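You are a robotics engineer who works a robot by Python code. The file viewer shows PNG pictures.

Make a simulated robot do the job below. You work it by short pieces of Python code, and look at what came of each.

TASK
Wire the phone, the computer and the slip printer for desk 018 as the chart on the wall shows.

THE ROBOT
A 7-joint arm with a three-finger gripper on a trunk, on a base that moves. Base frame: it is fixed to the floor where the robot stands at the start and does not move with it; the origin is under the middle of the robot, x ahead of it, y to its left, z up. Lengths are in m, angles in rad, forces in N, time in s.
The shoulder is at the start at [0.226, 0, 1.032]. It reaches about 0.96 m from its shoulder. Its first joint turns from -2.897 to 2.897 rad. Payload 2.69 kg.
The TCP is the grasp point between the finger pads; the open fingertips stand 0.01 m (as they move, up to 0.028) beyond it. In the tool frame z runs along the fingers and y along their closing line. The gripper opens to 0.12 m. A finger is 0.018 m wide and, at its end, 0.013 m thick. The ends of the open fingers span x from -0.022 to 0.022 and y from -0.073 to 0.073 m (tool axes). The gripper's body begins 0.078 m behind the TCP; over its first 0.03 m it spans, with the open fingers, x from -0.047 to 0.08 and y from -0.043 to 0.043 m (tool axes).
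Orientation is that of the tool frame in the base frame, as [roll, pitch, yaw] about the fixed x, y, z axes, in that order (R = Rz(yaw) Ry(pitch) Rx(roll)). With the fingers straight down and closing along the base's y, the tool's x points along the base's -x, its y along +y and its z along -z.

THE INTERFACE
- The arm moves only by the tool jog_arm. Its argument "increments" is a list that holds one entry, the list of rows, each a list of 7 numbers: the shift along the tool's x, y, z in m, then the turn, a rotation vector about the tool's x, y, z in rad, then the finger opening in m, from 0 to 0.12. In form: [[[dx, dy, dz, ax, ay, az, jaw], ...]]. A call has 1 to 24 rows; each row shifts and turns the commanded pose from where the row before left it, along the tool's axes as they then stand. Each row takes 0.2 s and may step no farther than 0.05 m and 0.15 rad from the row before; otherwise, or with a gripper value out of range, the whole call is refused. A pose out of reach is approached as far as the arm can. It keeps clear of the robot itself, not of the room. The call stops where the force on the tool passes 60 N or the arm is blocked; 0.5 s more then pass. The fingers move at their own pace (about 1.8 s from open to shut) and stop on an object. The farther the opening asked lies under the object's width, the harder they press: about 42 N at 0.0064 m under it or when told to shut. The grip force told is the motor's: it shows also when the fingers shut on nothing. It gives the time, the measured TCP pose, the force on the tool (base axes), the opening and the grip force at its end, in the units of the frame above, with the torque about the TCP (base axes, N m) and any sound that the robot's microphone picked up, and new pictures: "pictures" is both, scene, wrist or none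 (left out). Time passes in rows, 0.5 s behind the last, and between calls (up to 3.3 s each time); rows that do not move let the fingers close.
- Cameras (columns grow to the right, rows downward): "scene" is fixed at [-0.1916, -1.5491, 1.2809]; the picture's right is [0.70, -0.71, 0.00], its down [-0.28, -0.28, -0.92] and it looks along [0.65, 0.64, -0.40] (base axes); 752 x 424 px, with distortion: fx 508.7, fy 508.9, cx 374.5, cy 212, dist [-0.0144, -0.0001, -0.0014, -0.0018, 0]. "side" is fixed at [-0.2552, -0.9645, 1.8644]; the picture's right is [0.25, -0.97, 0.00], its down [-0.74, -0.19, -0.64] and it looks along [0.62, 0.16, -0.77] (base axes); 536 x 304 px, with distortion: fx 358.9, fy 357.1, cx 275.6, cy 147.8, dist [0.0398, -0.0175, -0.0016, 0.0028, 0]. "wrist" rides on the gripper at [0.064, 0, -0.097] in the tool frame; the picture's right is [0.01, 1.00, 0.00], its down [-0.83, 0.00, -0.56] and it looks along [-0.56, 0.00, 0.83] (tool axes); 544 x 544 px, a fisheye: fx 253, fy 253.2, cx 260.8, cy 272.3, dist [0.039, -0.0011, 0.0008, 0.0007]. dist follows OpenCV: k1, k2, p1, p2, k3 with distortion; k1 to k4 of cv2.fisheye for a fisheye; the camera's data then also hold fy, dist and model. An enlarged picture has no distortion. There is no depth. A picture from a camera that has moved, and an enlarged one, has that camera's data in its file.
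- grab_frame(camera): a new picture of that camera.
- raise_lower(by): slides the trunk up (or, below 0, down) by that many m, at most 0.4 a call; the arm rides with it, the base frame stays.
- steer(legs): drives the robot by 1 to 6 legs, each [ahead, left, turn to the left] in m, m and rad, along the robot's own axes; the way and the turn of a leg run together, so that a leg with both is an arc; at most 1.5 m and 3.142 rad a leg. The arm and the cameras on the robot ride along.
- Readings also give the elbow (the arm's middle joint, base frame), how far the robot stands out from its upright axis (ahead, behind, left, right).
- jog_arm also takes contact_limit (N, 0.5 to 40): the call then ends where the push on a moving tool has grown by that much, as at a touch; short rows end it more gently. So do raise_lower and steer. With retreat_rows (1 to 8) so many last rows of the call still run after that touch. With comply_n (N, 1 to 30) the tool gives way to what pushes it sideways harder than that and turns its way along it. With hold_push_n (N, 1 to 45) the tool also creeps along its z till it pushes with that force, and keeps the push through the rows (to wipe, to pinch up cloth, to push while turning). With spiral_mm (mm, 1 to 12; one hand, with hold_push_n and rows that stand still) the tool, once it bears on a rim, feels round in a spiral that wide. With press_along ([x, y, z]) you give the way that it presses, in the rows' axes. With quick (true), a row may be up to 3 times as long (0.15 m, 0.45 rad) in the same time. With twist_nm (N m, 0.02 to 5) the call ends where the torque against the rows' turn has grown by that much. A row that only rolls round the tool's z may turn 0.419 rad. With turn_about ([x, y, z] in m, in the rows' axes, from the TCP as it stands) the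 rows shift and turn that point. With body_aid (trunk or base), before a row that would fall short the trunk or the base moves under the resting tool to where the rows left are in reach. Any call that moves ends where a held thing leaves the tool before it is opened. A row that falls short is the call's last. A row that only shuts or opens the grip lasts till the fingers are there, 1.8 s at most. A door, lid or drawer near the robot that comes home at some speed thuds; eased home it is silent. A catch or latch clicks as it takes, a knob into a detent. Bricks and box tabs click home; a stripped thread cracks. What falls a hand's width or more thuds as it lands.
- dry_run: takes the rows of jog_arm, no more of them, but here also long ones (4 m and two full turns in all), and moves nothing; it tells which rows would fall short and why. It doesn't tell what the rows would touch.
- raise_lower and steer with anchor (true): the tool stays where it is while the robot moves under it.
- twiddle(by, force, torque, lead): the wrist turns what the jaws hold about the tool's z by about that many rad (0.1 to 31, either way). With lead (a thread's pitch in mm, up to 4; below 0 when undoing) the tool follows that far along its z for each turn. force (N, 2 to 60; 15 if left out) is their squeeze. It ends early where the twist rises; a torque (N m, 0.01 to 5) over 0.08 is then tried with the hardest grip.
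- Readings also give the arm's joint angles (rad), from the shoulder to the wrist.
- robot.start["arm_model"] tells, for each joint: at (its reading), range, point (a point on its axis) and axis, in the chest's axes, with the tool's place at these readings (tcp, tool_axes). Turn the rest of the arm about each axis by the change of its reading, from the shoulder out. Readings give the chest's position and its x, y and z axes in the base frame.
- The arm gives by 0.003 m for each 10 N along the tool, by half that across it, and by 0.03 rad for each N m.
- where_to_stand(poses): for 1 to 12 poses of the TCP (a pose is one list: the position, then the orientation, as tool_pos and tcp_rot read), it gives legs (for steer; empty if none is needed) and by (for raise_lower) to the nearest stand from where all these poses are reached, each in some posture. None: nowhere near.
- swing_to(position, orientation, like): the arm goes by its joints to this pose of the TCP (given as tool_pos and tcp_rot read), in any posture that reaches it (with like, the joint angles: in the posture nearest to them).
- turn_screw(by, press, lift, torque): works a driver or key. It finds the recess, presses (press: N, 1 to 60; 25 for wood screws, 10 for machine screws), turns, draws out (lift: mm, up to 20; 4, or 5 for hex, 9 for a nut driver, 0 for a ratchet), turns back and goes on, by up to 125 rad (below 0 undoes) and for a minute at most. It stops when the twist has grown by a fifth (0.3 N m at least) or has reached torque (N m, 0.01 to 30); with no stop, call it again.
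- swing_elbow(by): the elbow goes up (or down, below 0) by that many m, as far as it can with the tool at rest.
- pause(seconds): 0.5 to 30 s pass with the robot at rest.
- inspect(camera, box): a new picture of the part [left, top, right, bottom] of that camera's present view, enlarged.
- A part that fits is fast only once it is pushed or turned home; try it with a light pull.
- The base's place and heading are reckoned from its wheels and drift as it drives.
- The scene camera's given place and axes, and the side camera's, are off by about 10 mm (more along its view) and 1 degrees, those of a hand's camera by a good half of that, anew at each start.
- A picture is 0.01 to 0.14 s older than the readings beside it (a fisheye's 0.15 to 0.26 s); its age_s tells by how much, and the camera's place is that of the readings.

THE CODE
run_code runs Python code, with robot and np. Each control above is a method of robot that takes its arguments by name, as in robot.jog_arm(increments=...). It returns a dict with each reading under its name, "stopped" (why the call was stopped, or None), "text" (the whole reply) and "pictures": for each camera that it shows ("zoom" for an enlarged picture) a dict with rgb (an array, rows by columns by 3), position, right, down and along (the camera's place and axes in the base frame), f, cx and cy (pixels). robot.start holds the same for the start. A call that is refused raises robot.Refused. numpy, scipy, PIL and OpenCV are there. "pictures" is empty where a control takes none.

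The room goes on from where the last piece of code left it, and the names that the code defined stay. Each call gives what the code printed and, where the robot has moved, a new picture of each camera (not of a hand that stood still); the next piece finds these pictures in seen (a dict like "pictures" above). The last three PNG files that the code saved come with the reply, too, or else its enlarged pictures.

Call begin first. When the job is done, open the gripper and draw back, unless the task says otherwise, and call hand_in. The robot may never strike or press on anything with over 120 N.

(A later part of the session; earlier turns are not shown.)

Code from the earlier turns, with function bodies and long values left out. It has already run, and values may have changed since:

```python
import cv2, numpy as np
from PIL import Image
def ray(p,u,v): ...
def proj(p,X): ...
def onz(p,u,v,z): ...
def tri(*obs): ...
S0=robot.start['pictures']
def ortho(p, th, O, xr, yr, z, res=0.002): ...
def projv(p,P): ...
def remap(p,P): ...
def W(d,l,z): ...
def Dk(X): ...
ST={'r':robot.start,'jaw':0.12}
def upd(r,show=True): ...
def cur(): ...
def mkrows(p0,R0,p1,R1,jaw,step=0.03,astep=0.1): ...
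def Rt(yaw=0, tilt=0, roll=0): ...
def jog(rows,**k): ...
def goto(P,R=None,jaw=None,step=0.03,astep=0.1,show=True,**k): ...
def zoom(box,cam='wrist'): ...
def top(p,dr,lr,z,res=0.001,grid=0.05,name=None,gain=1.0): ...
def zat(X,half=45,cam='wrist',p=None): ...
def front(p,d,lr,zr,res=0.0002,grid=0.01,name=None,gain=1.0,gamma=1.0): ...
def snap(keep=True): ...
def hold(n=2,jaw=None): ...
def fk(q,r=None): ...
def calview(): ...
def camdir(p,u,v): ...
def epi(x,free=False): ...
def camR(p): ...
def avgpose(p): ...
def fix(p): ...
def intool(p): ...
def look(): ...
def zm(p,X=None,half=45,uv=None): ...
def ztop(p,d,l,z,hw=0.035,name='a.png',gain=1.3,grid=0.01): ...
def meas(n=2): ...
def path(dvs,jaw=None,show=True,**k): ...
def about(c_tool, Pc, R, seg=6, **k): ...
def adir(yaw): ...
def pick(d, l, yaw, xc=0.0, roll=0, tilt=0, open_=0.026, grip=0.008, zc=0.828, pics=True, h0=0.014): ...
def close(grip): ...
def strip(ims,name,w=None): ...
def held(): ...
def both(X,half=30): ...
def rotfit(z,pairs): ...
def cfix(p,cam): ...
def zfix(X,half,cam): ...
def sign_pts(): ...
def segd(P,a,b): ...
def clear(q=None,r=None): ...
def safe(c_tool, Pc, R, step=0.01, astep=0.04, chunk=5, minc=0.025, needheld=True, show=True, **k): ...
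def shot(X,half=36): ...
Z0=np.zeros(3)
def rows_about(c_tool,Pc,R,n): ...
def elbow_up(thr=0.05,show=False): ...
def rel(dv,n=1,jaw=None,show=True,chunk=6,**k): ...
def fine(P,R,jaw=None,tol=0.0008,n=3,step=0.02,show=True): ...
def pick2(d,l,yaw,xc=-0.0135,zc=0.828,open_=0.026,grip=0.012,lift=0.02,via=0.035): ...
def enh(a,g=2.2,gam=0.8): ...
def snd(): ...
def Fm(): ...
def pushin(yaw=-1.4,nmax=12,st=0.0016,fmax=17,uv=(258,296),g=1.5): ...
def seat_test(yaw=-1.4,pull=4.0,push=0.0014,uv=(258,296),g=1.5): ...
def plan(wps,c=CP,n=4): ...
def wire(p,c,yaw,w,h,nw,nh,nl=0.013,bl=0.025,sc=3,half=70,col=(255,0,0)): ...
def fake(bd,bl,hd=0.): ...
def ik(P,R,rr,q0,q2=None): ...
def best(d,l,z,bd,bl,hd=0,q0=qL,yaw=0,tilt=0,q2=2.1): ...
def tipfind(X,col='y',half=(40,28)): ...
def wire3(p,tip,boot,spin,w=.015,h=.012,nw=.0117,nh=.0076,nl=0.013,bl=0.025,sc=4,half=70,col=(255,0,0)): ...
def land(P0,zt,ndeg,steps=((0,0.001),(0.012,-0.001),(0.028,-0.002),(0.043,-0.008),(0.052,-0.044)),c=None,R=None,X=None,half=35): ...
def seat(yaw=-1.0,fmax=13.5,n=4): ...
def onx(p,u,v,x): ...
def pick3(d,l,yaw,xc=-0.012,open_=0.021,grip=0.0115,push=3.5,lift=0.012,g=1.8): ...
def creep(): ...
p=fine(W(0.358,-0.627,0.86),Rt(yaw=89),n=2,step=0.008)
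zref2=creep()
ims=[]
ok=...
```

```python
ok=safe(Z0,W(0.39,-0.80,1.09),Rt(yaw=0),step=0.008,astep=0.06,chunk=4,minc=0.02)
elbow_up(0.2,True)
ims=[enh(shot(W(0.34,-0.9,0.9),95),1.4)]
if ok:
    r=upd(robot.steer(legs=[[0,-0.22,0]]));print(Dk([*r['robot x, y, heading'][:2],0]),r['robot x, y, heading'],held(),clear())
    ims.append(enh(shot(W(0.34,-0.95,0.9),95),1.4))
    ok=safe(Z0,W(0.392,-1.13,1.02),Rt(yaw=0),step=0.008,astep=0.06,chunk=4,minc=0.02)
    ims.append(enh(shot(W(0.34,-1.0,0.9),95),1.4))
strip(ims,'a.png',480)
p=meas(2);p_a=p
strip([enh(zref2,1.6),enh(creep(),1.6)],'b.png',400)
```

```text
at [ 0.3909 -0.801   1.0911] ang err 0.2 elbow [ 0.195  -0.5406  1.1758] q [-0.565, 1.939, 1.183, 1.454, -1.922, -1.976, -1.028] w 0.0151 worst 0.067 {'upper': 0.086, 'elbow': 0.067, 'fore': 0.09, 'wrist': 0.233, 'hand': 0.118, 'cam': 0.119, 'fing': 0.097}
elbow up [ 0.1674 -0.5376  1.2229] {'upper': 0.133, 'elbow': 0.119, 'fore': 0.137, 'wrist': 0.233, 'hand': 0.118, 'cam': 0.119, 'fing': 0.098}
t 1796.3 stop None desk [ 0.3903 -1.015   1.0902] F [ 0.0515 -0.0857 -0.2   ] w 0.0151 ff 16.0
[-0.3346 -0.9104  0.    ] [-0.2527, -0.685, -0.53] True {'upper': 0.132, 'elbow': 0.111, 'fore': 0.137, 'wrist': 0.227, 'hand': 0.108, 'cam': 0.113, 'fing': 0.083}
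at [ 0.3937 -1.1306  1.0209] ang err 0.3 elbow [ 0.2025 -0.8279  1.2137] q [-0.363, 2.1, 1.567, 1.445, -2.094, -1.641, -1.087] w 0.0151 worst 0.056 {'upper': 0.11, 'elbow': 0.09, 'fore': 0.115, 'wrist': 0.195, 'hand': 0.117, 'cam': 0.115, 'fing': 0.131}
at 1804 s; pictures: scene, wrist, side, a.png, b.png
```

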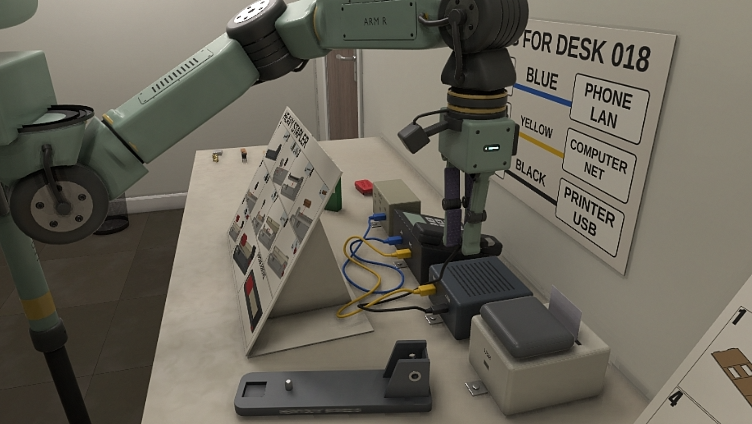

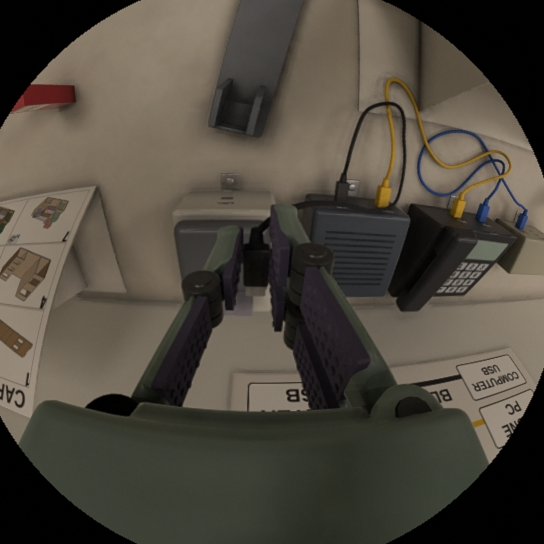

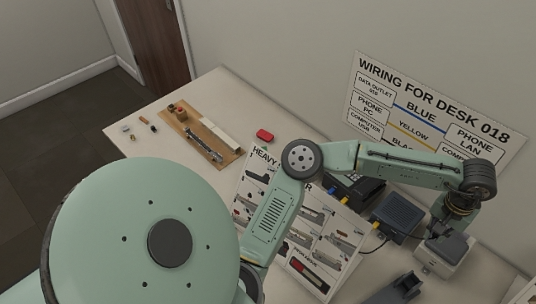

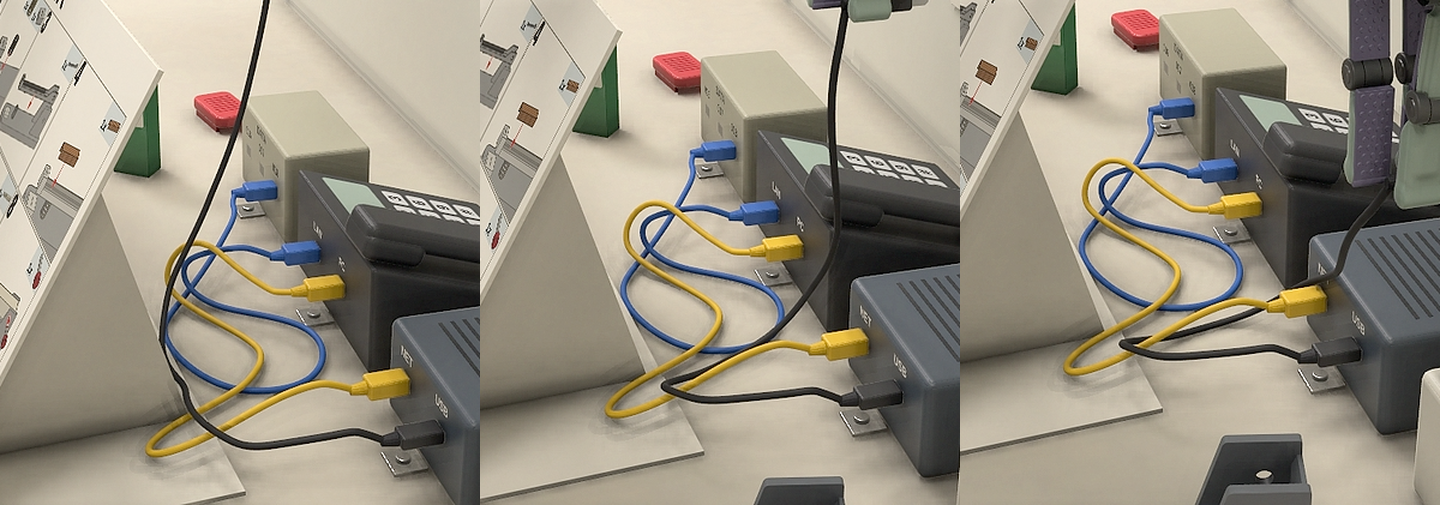

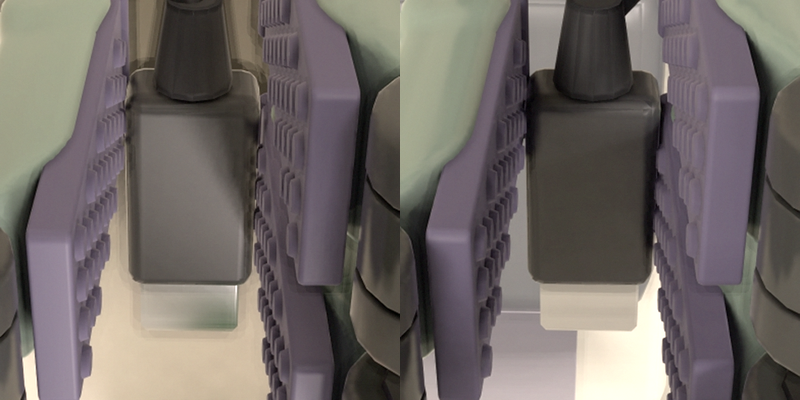

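```python
ims=[]
for P in [W(0.31,-1.17,1.04),W(0.33,-1.19,0.97),W(0.375,-1.168,0.935)]:
    ok=safe(Z0,P,Rt(yaw=0),step=0.008,astep=0.06,chunk=4,minc=0.025)
    ims.append(enh(shot(W(0.34,-1.06,0.87),95),1.4))
    if not ok: break
strip(ims,'a.png',480)
p=meas(2);p_b=p
Image.fromarray(enh(np.array(top(p,(0.27,0.45),(-1.25,-1.09),0.806,res=0.00025)),1.5)).save('b.png')
Image.fromarray(enh(np.array(top(p,(0.27,0.45),(-1.25,-1.09),0.862,res=0.00025)),1.5)).save('c.png')
```

```text
at [ 0.3096 -1.1716  1.0399] ang err 0.4 elbow [ 0.2155 -0.8358  1.191 ] q [-0.33, 2.009, 1.335, 1.628, -2.03, -1.761, -1.391] w 0.0151 worst 0.06 {'upper': 0.087, 'elbow': 0.066, 'fore': 0.092, 'wrist': 0.207, 'hand': 0.118, 'cam': 0.154, 'fing': 0.126}
at [ 0.3297 -1.19    0.9692] ang err 0.4 elbow [ 0.2085 -0.8486  1.2105] q [-0.291, 2.087, 1.604, 1.635, -2.091, -1.508, -1.307] w 0.0151 worst 0.051 {'upper': 0.104, 'elbow': 0.084, 'fore': 0.098, 'wrist': 0.172, 'hand': 0.128, 'cam': 0.151, 'fing': 0.149}
at [ 0.3755 -1.1678  0.9357] ang err 0.4 elbow [ 0.2018 -0.8528  1.2222] q [-0.283, 2.15, 1.808, 1.573, -2.162, -1.367, -1.154] w 0.0151 worst 0.04 {'upper': 0.117, 'elbow': 0.099, 'fore': 0.088, 'wrist': 0.152, 'hand': 0.128, 'cam': 0.135, 'fing': 0.154}
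at 1817 s; pictures: scene, wrist, side, a.png, b.png, c.png
```

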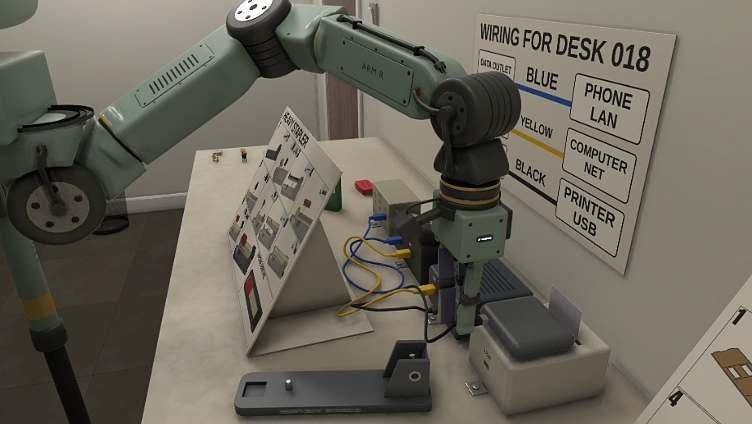

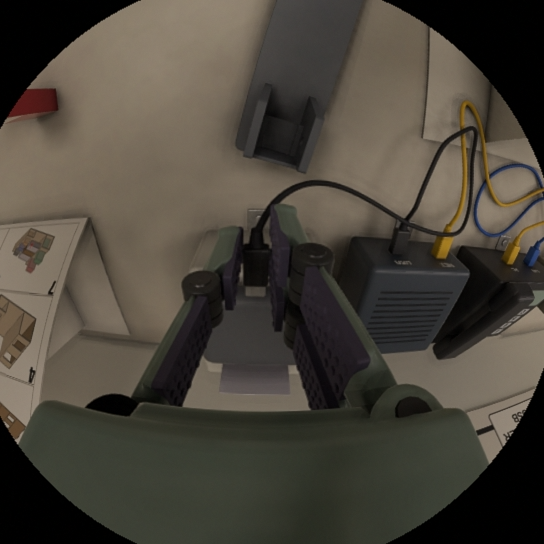

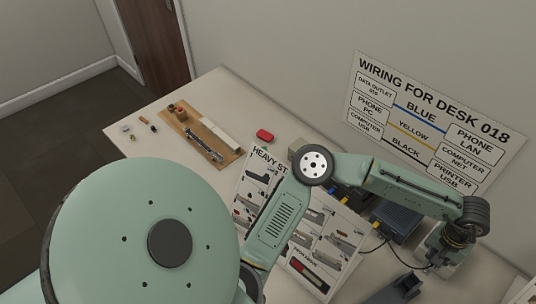

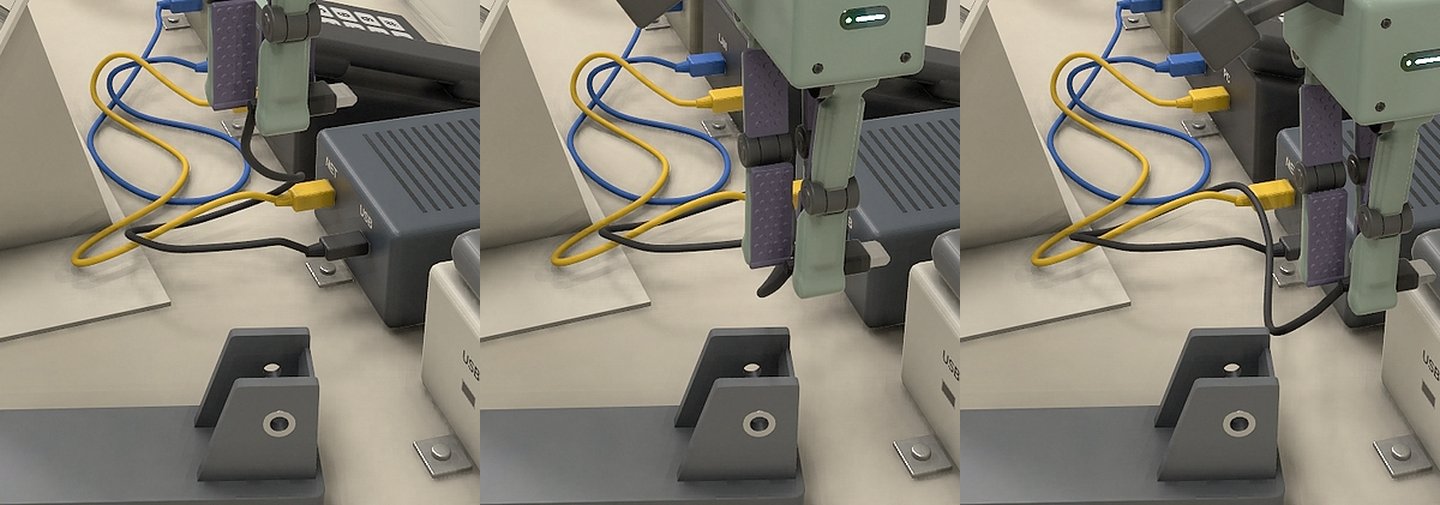

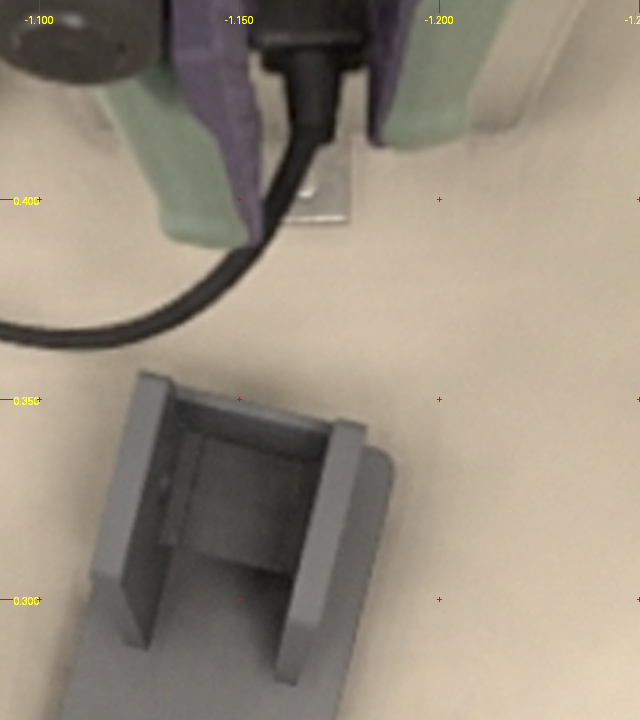

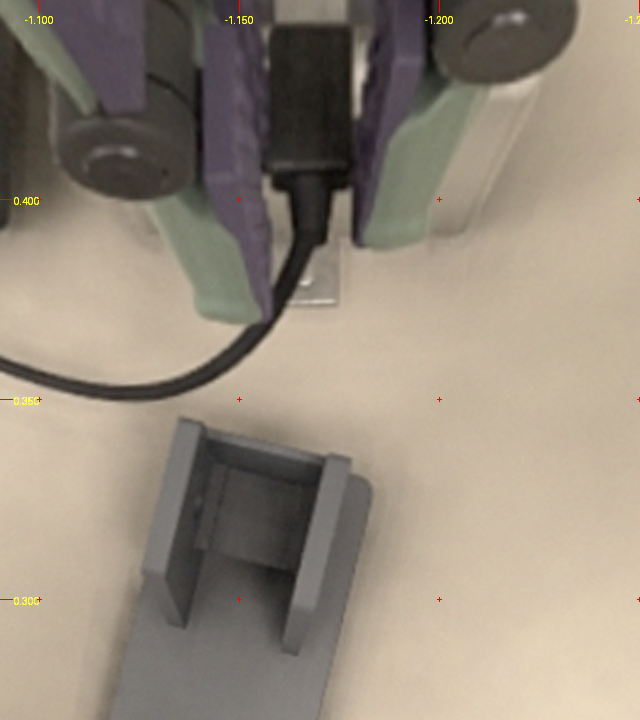

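```python
p=fine(W(0.376,-1.165,0.912),Rt(yaw=-0.5),step=0.008,n=2)
ims=[enh(shot(W(0.385,-1.16,0.87),50),1.4)]
for k in range(3):
    elbow_up(0.06)
    r=rel([0,0,-0.017],4,contact_limit=3,chunk=4);hold(2)
    ims.append(enh(shot(W(0.385,-1.16,0.86),50),1.4))
    if r['stopped']: break
strip(ims,'a.png',400)
elbow_up(0.06);p=meas(2);print(Dk(p['P']))
zz=zm(p,uv=(258,296),half=32);Image.fromarray(enh(zz['rgb'],1.4)).save('b.png')
```

```text
fine [ 0.3754 -1.1659  0.912 ] err [0.5511 0.8706 0.0431] [ 0.1996 -0.2222 -0.0397] F [-0.1334 -0.5352  0.25  ] w 0.0151 ('fore', 0.063)
t 1821.0 stop None desk [ 0.3784 -1.1656  0.8944] F [ 0.0177 -0.806  -0.1   ] w 0.0151 ff 16.3
   clear ('elbow', 0.022)
t 1823.8 stop None desk [ 0.3784 -1.1649  0.8772] F [ 0.2233 -0.5658  0.5   ] w 0.0151 ff 15.7
   clear ('fore', 0.041)
t 1826.3 stop None desk [ 0.3771 -1.1647  0.8624] F [ 0.6684  0.635  -0.3   ] w 0.0151 ff 16.1
   clear ('fore', 0.037)
[ 0.3768 -1.1658  0.8616]
at 1828 s; pictures: scene, wrist, side, a.png, b.png
```

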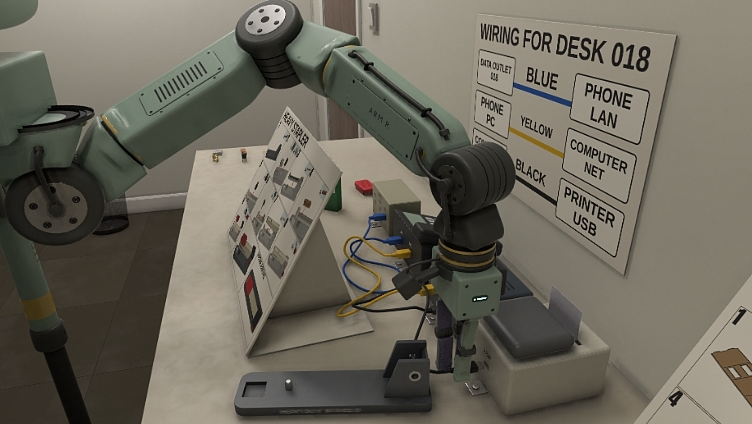

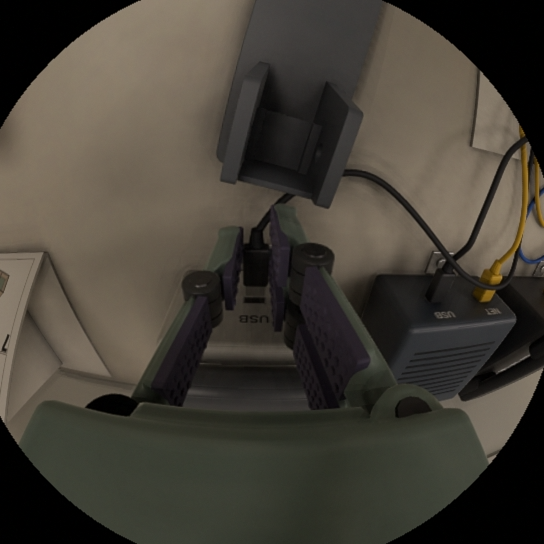

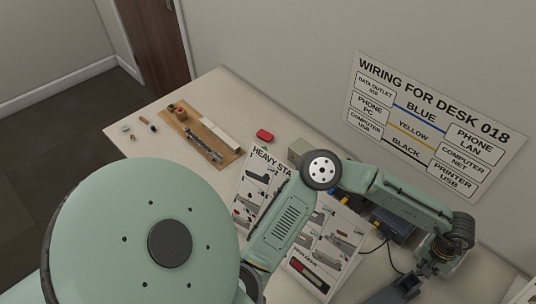

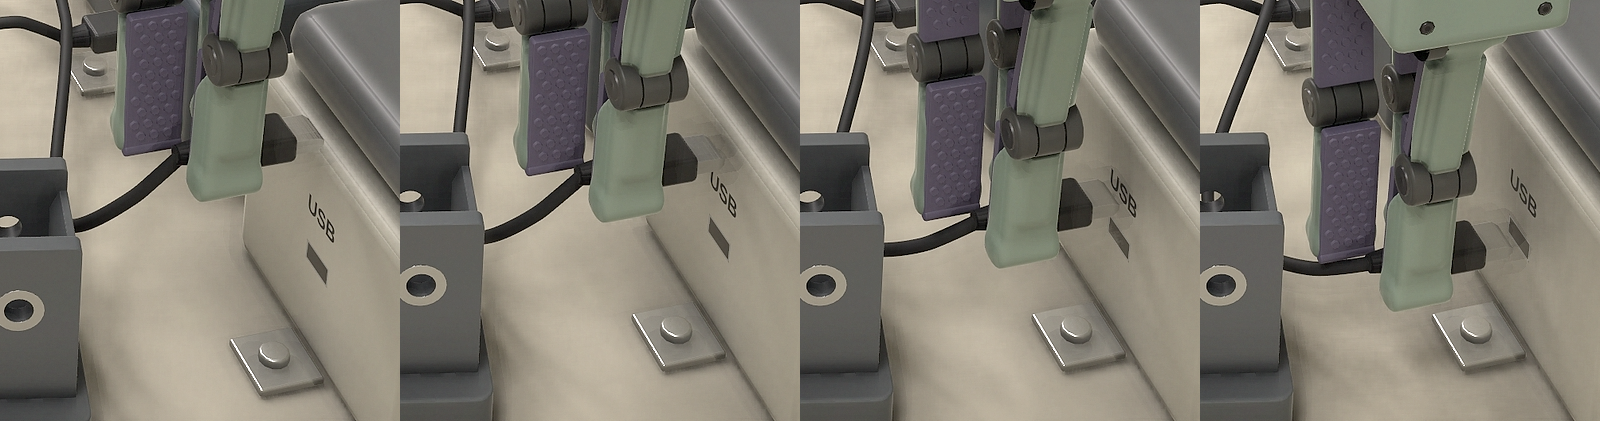

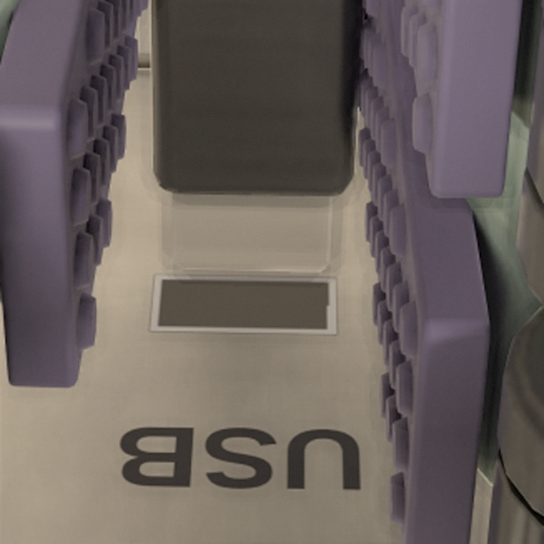

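```python
r=rel([0.0028,-0.0006,-0.0003],2,contact_limit=3);p=meas(3);upd(ST['r'])
z1=zm(p,uv=(258,296),half=32);s1=shot(W(0.413,-1.165,0.84),22)
strip([enh(z1['rgb'],1.4),enh(s1,1.4)],'a.png',544)
```

```text
t 1828.7 stop None desk [ 0.3799 -1.1658  0.8624] F [ 0.2744 -0.0684 -0.8   ] w 0.0151 ff 15.7
   clear ('fore', 0.041)
t 1829.3 stop None desk [ 0.3796 -1.1658  0.8623] F [ 0.1203 -0.3944 -0.1   ] w 0.0151 ff 15.6
at 1829 s; pictures: scene, wrist, side, a.png
```

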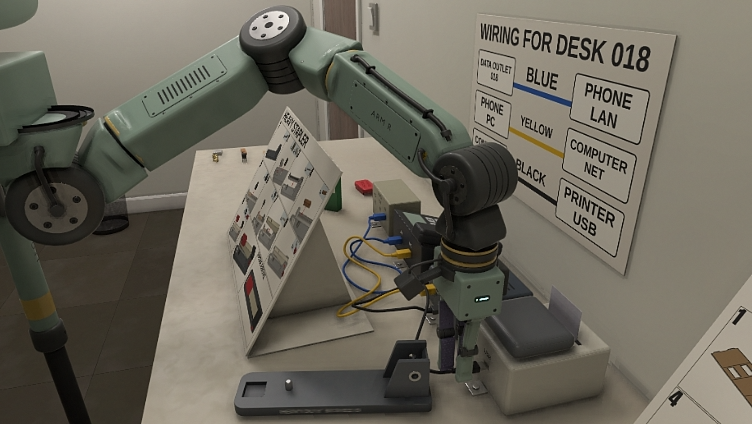

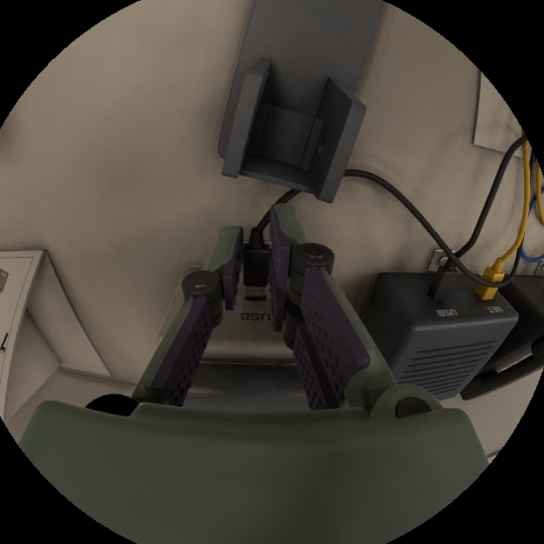

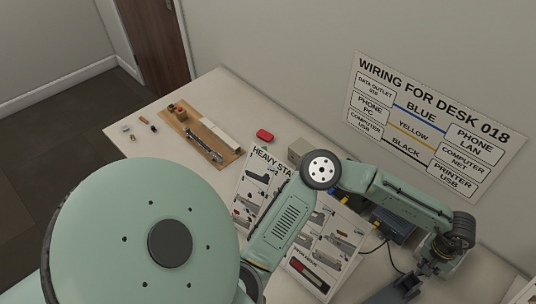

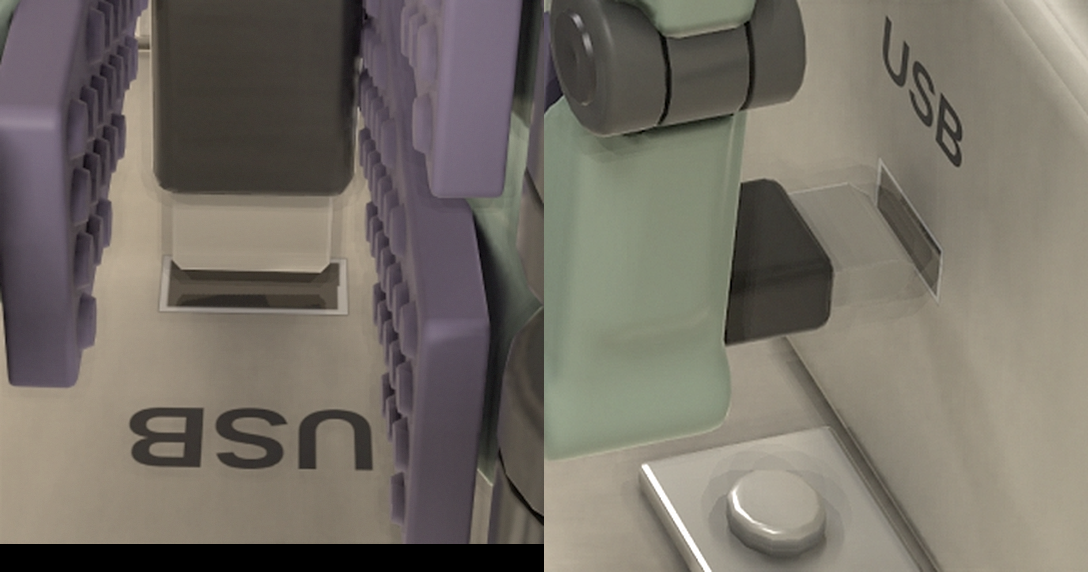

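```python
elbow_up(0.06);hold(2)
r=rel([0.0042,0,-0.0003],3,contact_limit=3);p=meas(3);upd(ST['r'])
z1=zm(p,uv=(258,296),half=32);s1=shot(W(0.413,-1.165,0.84),22)
strip([enh(z1['rgb'],1.4),enh(s1,1.4)],'a.png',544)
```

```text
t 1831.5 stop stopped in row 3: the force on the tool changed by as much as was asked; the commanded pose now lies on the row's line, as far along as the tool got desk [ 0.3816 -1.1661  0.8598] F [ 0.2575 -0.4286 -0.3   ] w 0.0151 ff 16.0
   clear ('fore', 0.042)
t 1832.2 stop None desk [ 0.3816 -1.1661  0.8598] F [-0.2921  0.8745  0.4   ] w 0.0151 ff 15.7
at 1832 s; pictures: scene, wrist, side, a.png
```

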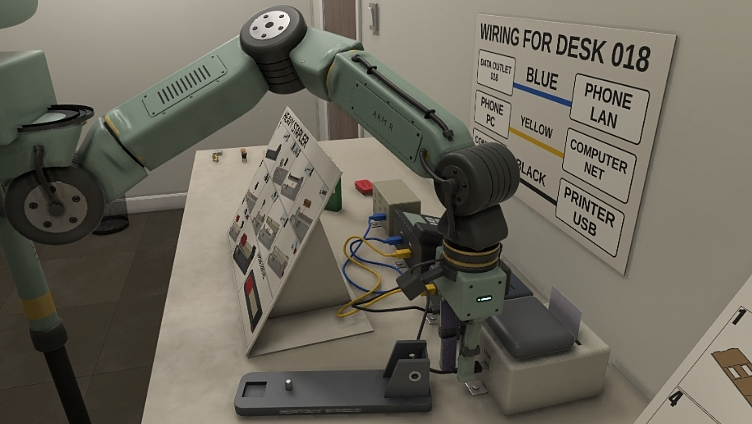

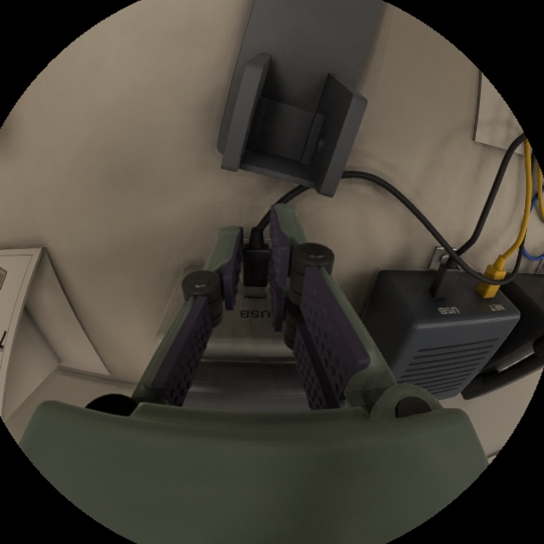

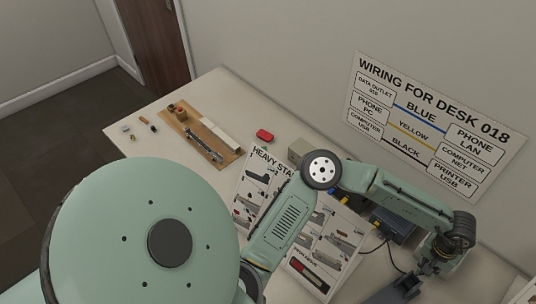

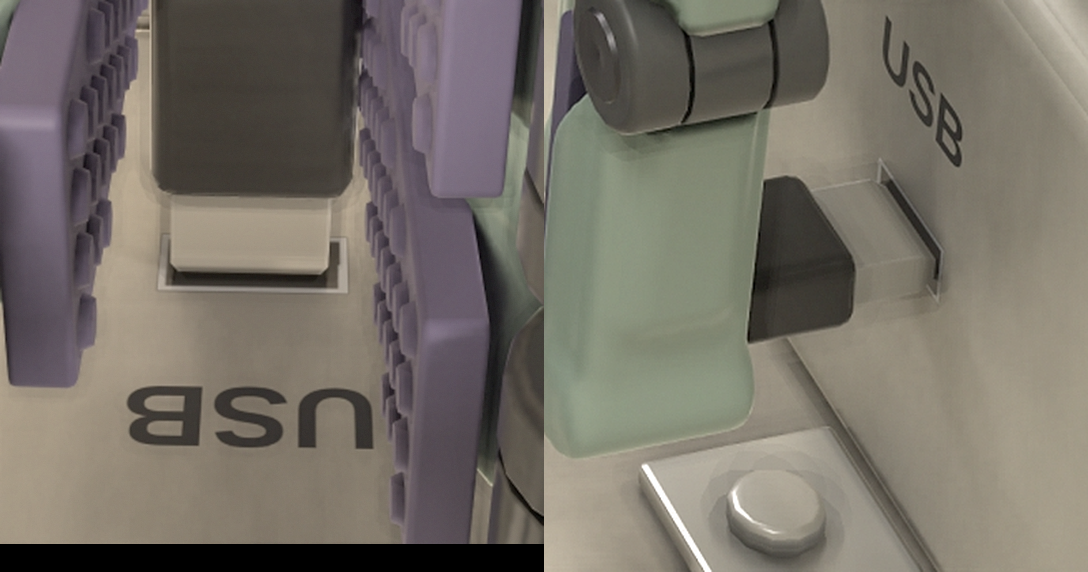

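```python
elbow_up(0.06);rel([0,0,0.0006],1,show=False);hold(3)
def pushin2(yaw=-1.0,nmax=12,st=0.0014,fmax=14):
    a=adir(yaw)
    for k in range(nmax):
        F=Fm();c=np.array([0,F[1],F[2]]);c=np.sign(c)*np.maximum(np.abs(c)-0.8,0)*0.00025;c=np.clip(c,-0.0005,0.0005)
        r=rel(a*st+c,1,show=False);s=snd();stp=r['stopped'];hold(3);s+=snd()
        if min(clear()['fore']+0.012,clear()['elbow'])<0.05: elbow_up(0.07);hold(3);s+=snd()
        print(k,Dk(cur()[0]),Fm(),stp,s,ST['r']['width'],min(clear().values()))
        if Fm()[0]<-fmax or stp or s or not held(): break
pushin2(nmax=3)
p=look();z1=zm(p,uv=(258,296),half=32);s1=shot(W(0.413,-1.165,0.84),22)
strip([enh(z1['rgb'],1.4),enh(s1,1.4)],'a.png',544)
```

```text
0 [ 0.382  -1.1661  0.8602] [-1.2445 -0.9577 -0.59  ] None [] 0.0151 0.042
1 [ 0.3837 -1.1661  0.8612] [-2.511   0.3929 -1.35  ] None [] 0.0151 0.039
2 [ 0.3854 -1.1666  0.8608] [-3.7333 -0.3299  0.25  ] None [] 0.0151 0.048
at 1839 s; pictures: scene, wrist, side, a.png
```

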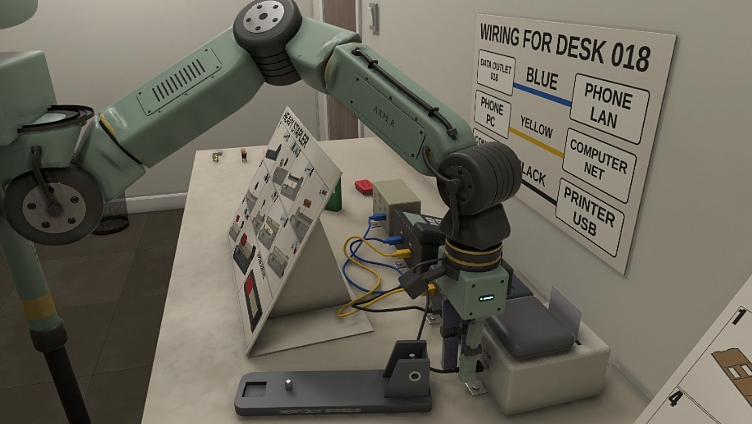

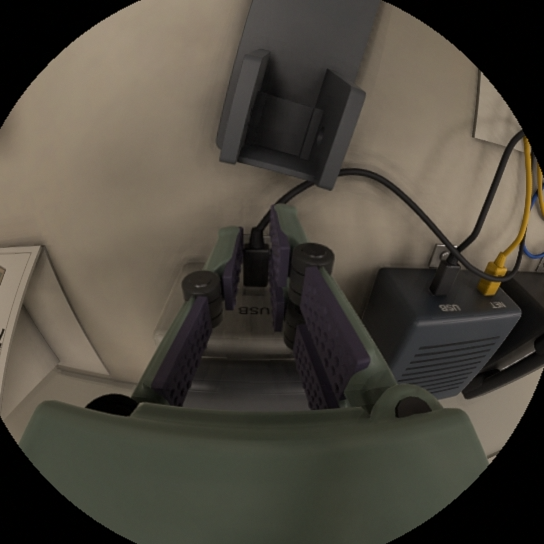

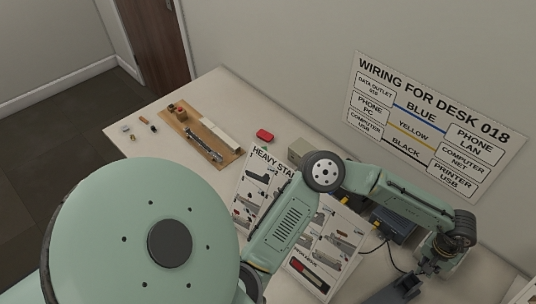

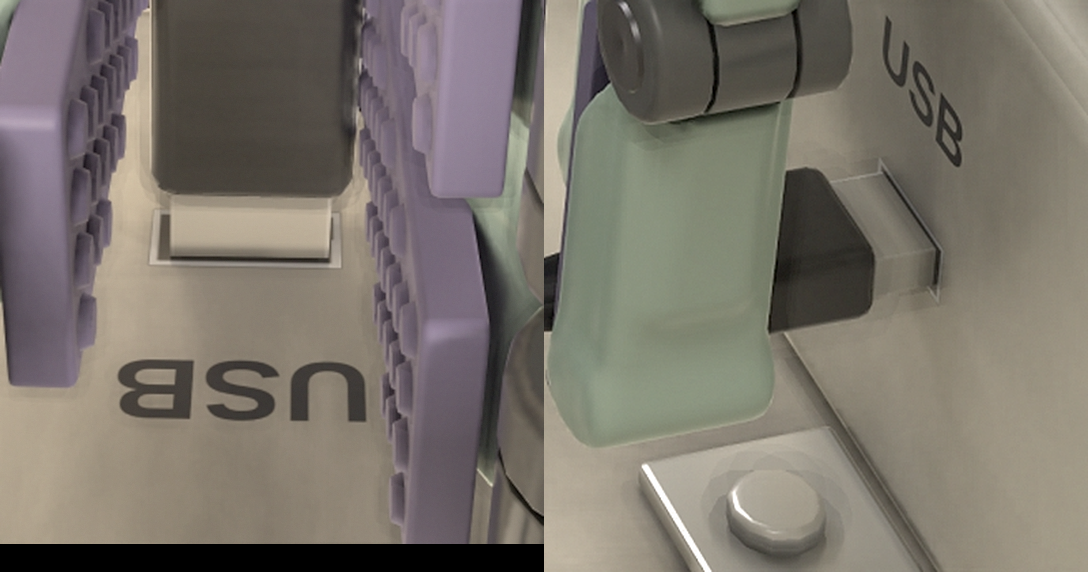

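```python
pushin2(nmax=10)
elbow_up(0.07);hold(2)
p=look();z1=zm(p,uv=(258,296),half=32);s1=shot(W(0.413,-1.165,0.84),22)
strip([enh(z1['rgb'],1.4),enh(s1,1.4)],'a.png',544)
```

```text
0 [ 0.3846 -1.1653  0.8611] [-6.4173 -0.251  -0.27  ] None [] 0.0151 0.047
1 [ 0.385  -1.1654  0.8611] [-7.51    0.1307  0.32  ] None [] 0.0151 0.044
2 [ 0.3858 -1.1651  0.8612] [-9.4723  0.6783  0.02  ] None [] 0.0151 0.044
3 [ 0.3876 -1.1658  0.8605] [-11.9407   1.5634   0.35  ] None [] 0.0151 0.041
4 [ 0.3885 -1.1654  0.8606] [-8.6212 -0.0003 -0.11  ] None [] 0.0151 0.04
5 [ 0.3906 -1.1654  0.8602] [-8.4674  0.8504  0.58  ] None ['heard: snap'] 0.0151 0.05
at 1848 s; pictures: scene, wrist, side, a.png
```

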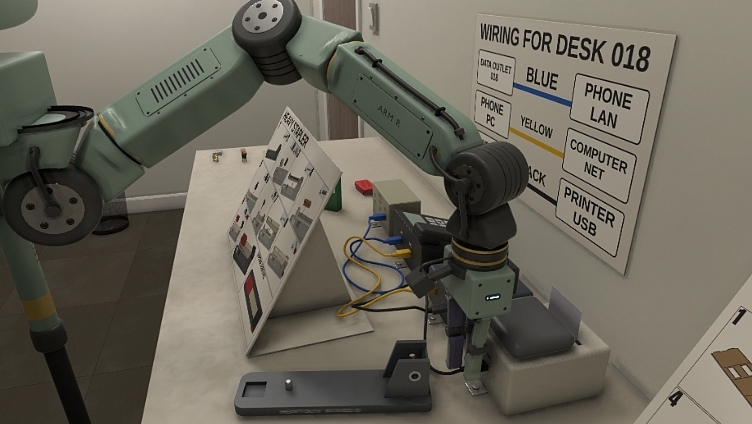

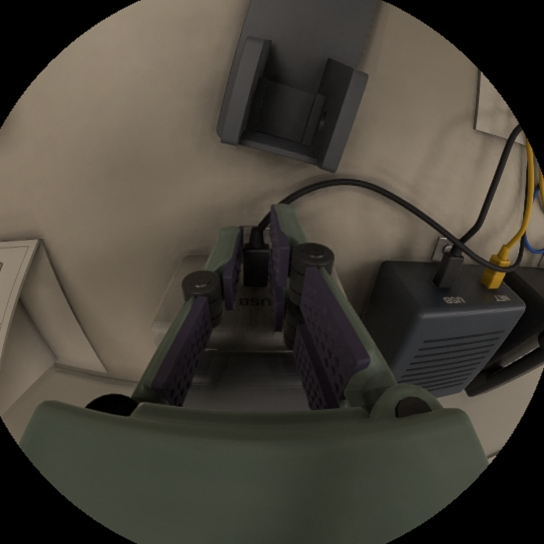

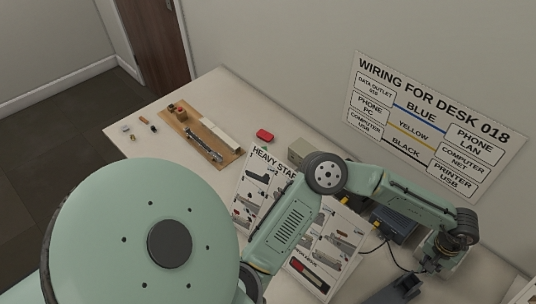

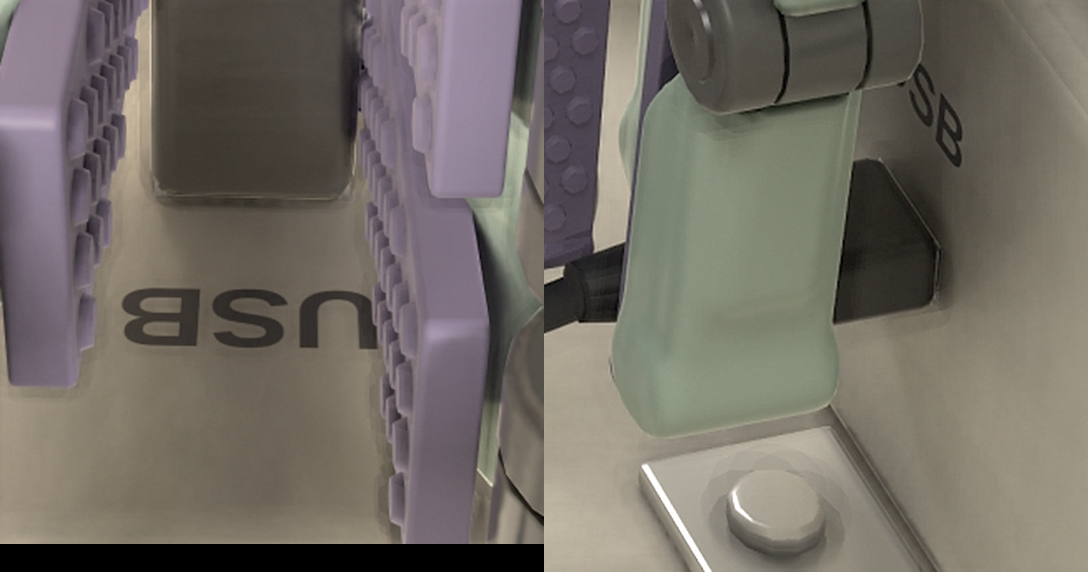

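```python
seat(fmax=12.0,n=3);elbow_up(0.07);hold(2)
a_=adir(-1.0);ims=[enh(zm(look(),uv=(258,296),half=32)['rgb'],1.4)]
for k in range(9):
    r=rel(-a_*0.0012,1,show=False);s=snd();hold(3);print(k,Dk(cur()[0]),Fm(),s,snd(),min(clear().values()))
    if Fm()[0]>2.5: break
    if min(clear()['fore']+0.012,clear()['elbow'])<0.05: elbow_up(0.07)
ims.append(enh(zm(look(),uv=(258,296),half=32)['rgb'],1.4));strip(ims,'a.png',450)
rel(a_*0.0024,2,show=False);hold(3);print('rest',Fm());elbow_up(0.07)
hold(1,0.024);hold(3);upd(ST['r'])
rel([-0.004,0,0.012],2,contact_limit=4);elbow_up(0.07)
rel([0,0,0.03],2);elbow_up(0.07)
ok=safe(Z0,W(0.385,-1.165,0.98),Rt(yaw=0),step=0.015,needheld=False,minc=0.015,chunk=2)
Image.fromarray(enh(zfix(W(0.39,-1.12,0.84),55,'scene')['rgb'],1.4)).save('b.png')
```

```text
seat [ 0.3907 -1.1653  0.8603] [-13.4787   0.9193   0.66  ] []
0 [ 0.3906 -1.1654  0.8602] [-8.2393  0.8591  0.08  ] [] [] 0.049
1 [ 0.3906 -1.1654  0.8601] [-5.9127 -0.9744 -0.33  ] [] [] 0.048
2 [ 0.3905 -1.1652  0.86  ] [-4.2347 -2.1361 -0.65  ] [] [] 0.044
3 [ 0.3905 -1.1652  0.8599] [-1.1747 -2.8408 -0.19  ] [] [] 0.042
4 [ 0.3904 -1.1653  0.8599] [ 1.2738 -2.0812 -0.67  ] [] [] 0.041
5 [ 0.3903 -1.1652  0.8598] [ 4.8394 -2.2487 -0.13  ] [] [] 0.038
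rest [ 1.8105 -1.8871 -0.59  ]
t 1861.4 stop None desk [ 0.3898 -1.1643  0.862 ] F [0.4628 0.3947 0.    ] w 0.0244 ff 0.2
t 1862.4 stop None desk [ 0.3848 -1.1645  0.8723] F [ 0.8064 -0.5654  0.2   ] w 0.0244 ff 0.1
   clear ('fore', 0.054)
t 1863.6 stop None desk [ 0.386  -1.1656  0.9011] F [0.6688 0.0519 0.5   ] w 0.0244 ff 0.2
   clear ('fore', 0.062)
at [ 0.3848 -1.1652  0.9814] ang err 0.3 elbow [ 0.1987 -0.8558  1.2254] q [-0.281, 2.143, 1.723, 1.475, -2.154, -1.497, -1.119] w 0.0244 worst 0.048 {'upper': 0.117, 'elbow': 0.099, 'fore': 0.11, 'wrist': 0.182, 'hand': 0.133, 'cam': 0.134, 'fing': 0.153}
at 1868 s; pictures: scene, wrist, side, a.png, b.png
```

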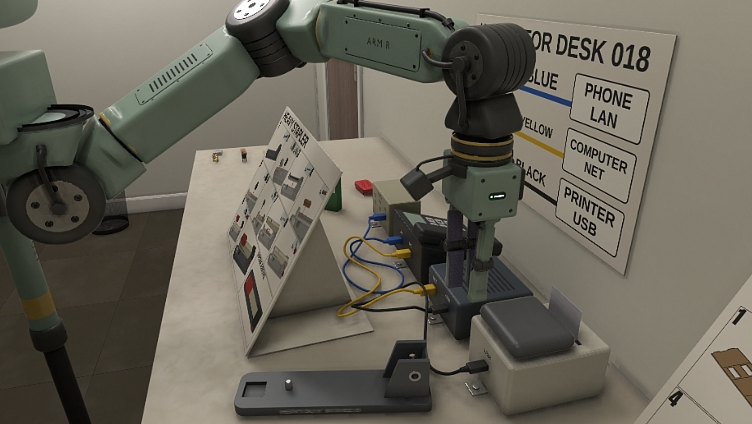

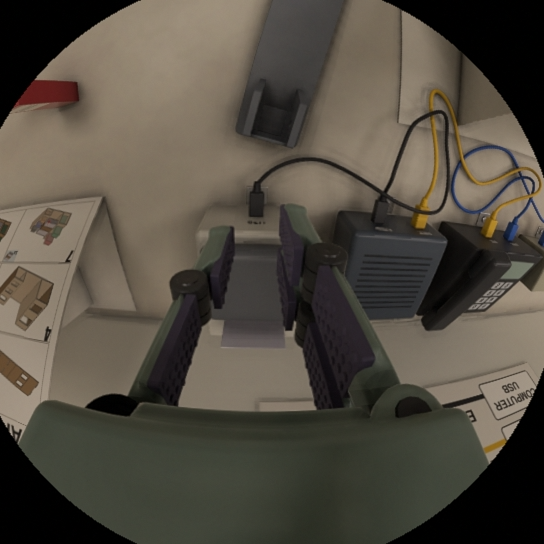

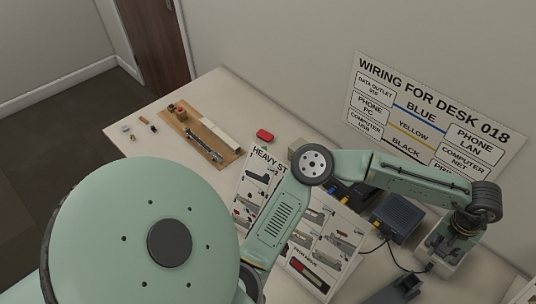

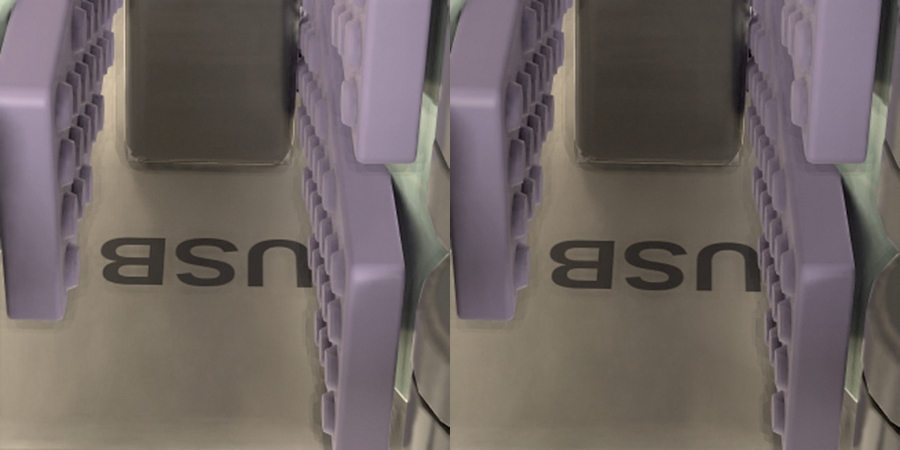

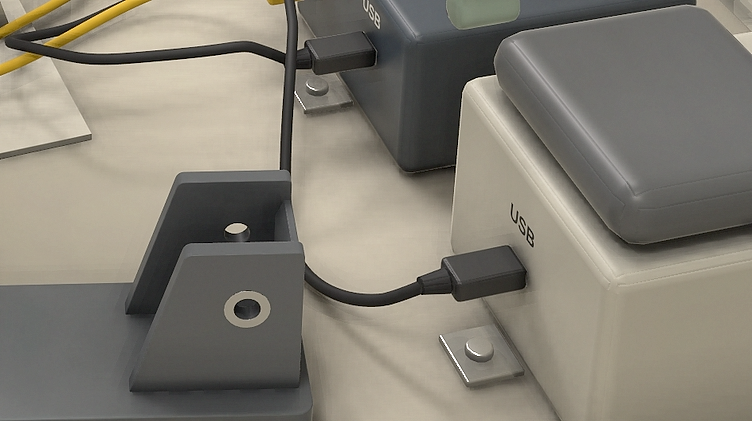

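```python
ok=safe(Z0,W(0.39,-1.10,1.11),Rt(yaw=0,tilt=10),step=0.015,needheld=False,minc=0.02,chunk=3)
if ok: ok=safe(Z0,W(0.39,-0.93,1.20),Rt(yaw=0,tilt=32),step=0.015,needheld=False,minc=0.02,chunk=3)
elbow_up(0.2);hold(2,0.08);hold(4)
p_end=meas(2);Image.fromarray(enh(zm(p_end,X=W(0.40,-0.92,0.84),half=190)['rgb'],1.4)).resize((900,900),Image.LANCZOS).save('a.png')
print(clear())
if ok:
    r=upd(robot.steer(legs=[[-0.42,0.0,0],[0,0.35,0]]));print(Dk([*r['robot x, y, heading'][:2],0]),Dk(r['tool_pos']),r['width'])
s=robot.grab_frame(camera='scene')['pictures']['scene']['rgb'];t=robot.grab_frame(camera='side')['pictures']['side']['rgb']
def dif(a,b):
    d=np.abs(cv2.GaussianBlur(a,(3,3),0).astype(int)-cv2.GaussianBlur(b,(3,3),0).astype(int)).max(2);return np.dstack([np.clip(d*4,0,255).astype(np.uint8)]*3)
Image.fromarray(np.vstack([np.hstack([S0['scene']['rgb'],s]),np.hstack([dif(S0['scene']['rgb'],s),np.zeros_like(s)])])).save('b.png')
Image.fromarray(np.hstack([S0['side']['rgb'],t,dif(S0['side']['rgb'],t)])).save('c.png')
```

```text
at [ 0.3932 -1.0994  1.1108] ang err 0.5 elbow [ 0.1939 -0.8022  1.2114] q [-0.445, 2.063, 1.262, 1.464, -1.897, -1.822, -1.119] w 0.0244 worst 0.072 {'upper': 0.112, 'elbow': 0.091, 'fore': 0.117, 'wrist': 0.242, 'hand': 0.133, 'cam': 0.139, 'fing': 0.116}
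at [ 0.3884 -0.9303  1.2012] ang err 0.2 elbow [ 0.0944 -0.6673  1.2156] q [-0.969, 2.053, 0.918, 1.737, -1.735, -1.735, -0.929] w 0.0244 worst 0.103 {'upper': 0.168, 'elbow': 0.146, 'fore': 0.172, 'wrist': 0.276, 'hand': 0.167, 'cam': 0.163, 'fing': 0.142}
{'upper': 0.168, 'elbow': 0.146, 'fore': 0.172, 'wrist': 0.276, 'hand': 0.167, 'cam': 0.163, 'fing': 0.143}
t 1884.5 stop None desk [-0.0289 -0.5843  1.1996] F [-0.9771 -0.7038 -0.3   ] w 0.08 ff 0.0
[-0.7446 -0.5714  0.    ] [-0.0289 -0.5843  1.1996] 0.08
at 1884 s; pictures: scene, wrist, side, a.png, b.png, c.png
```

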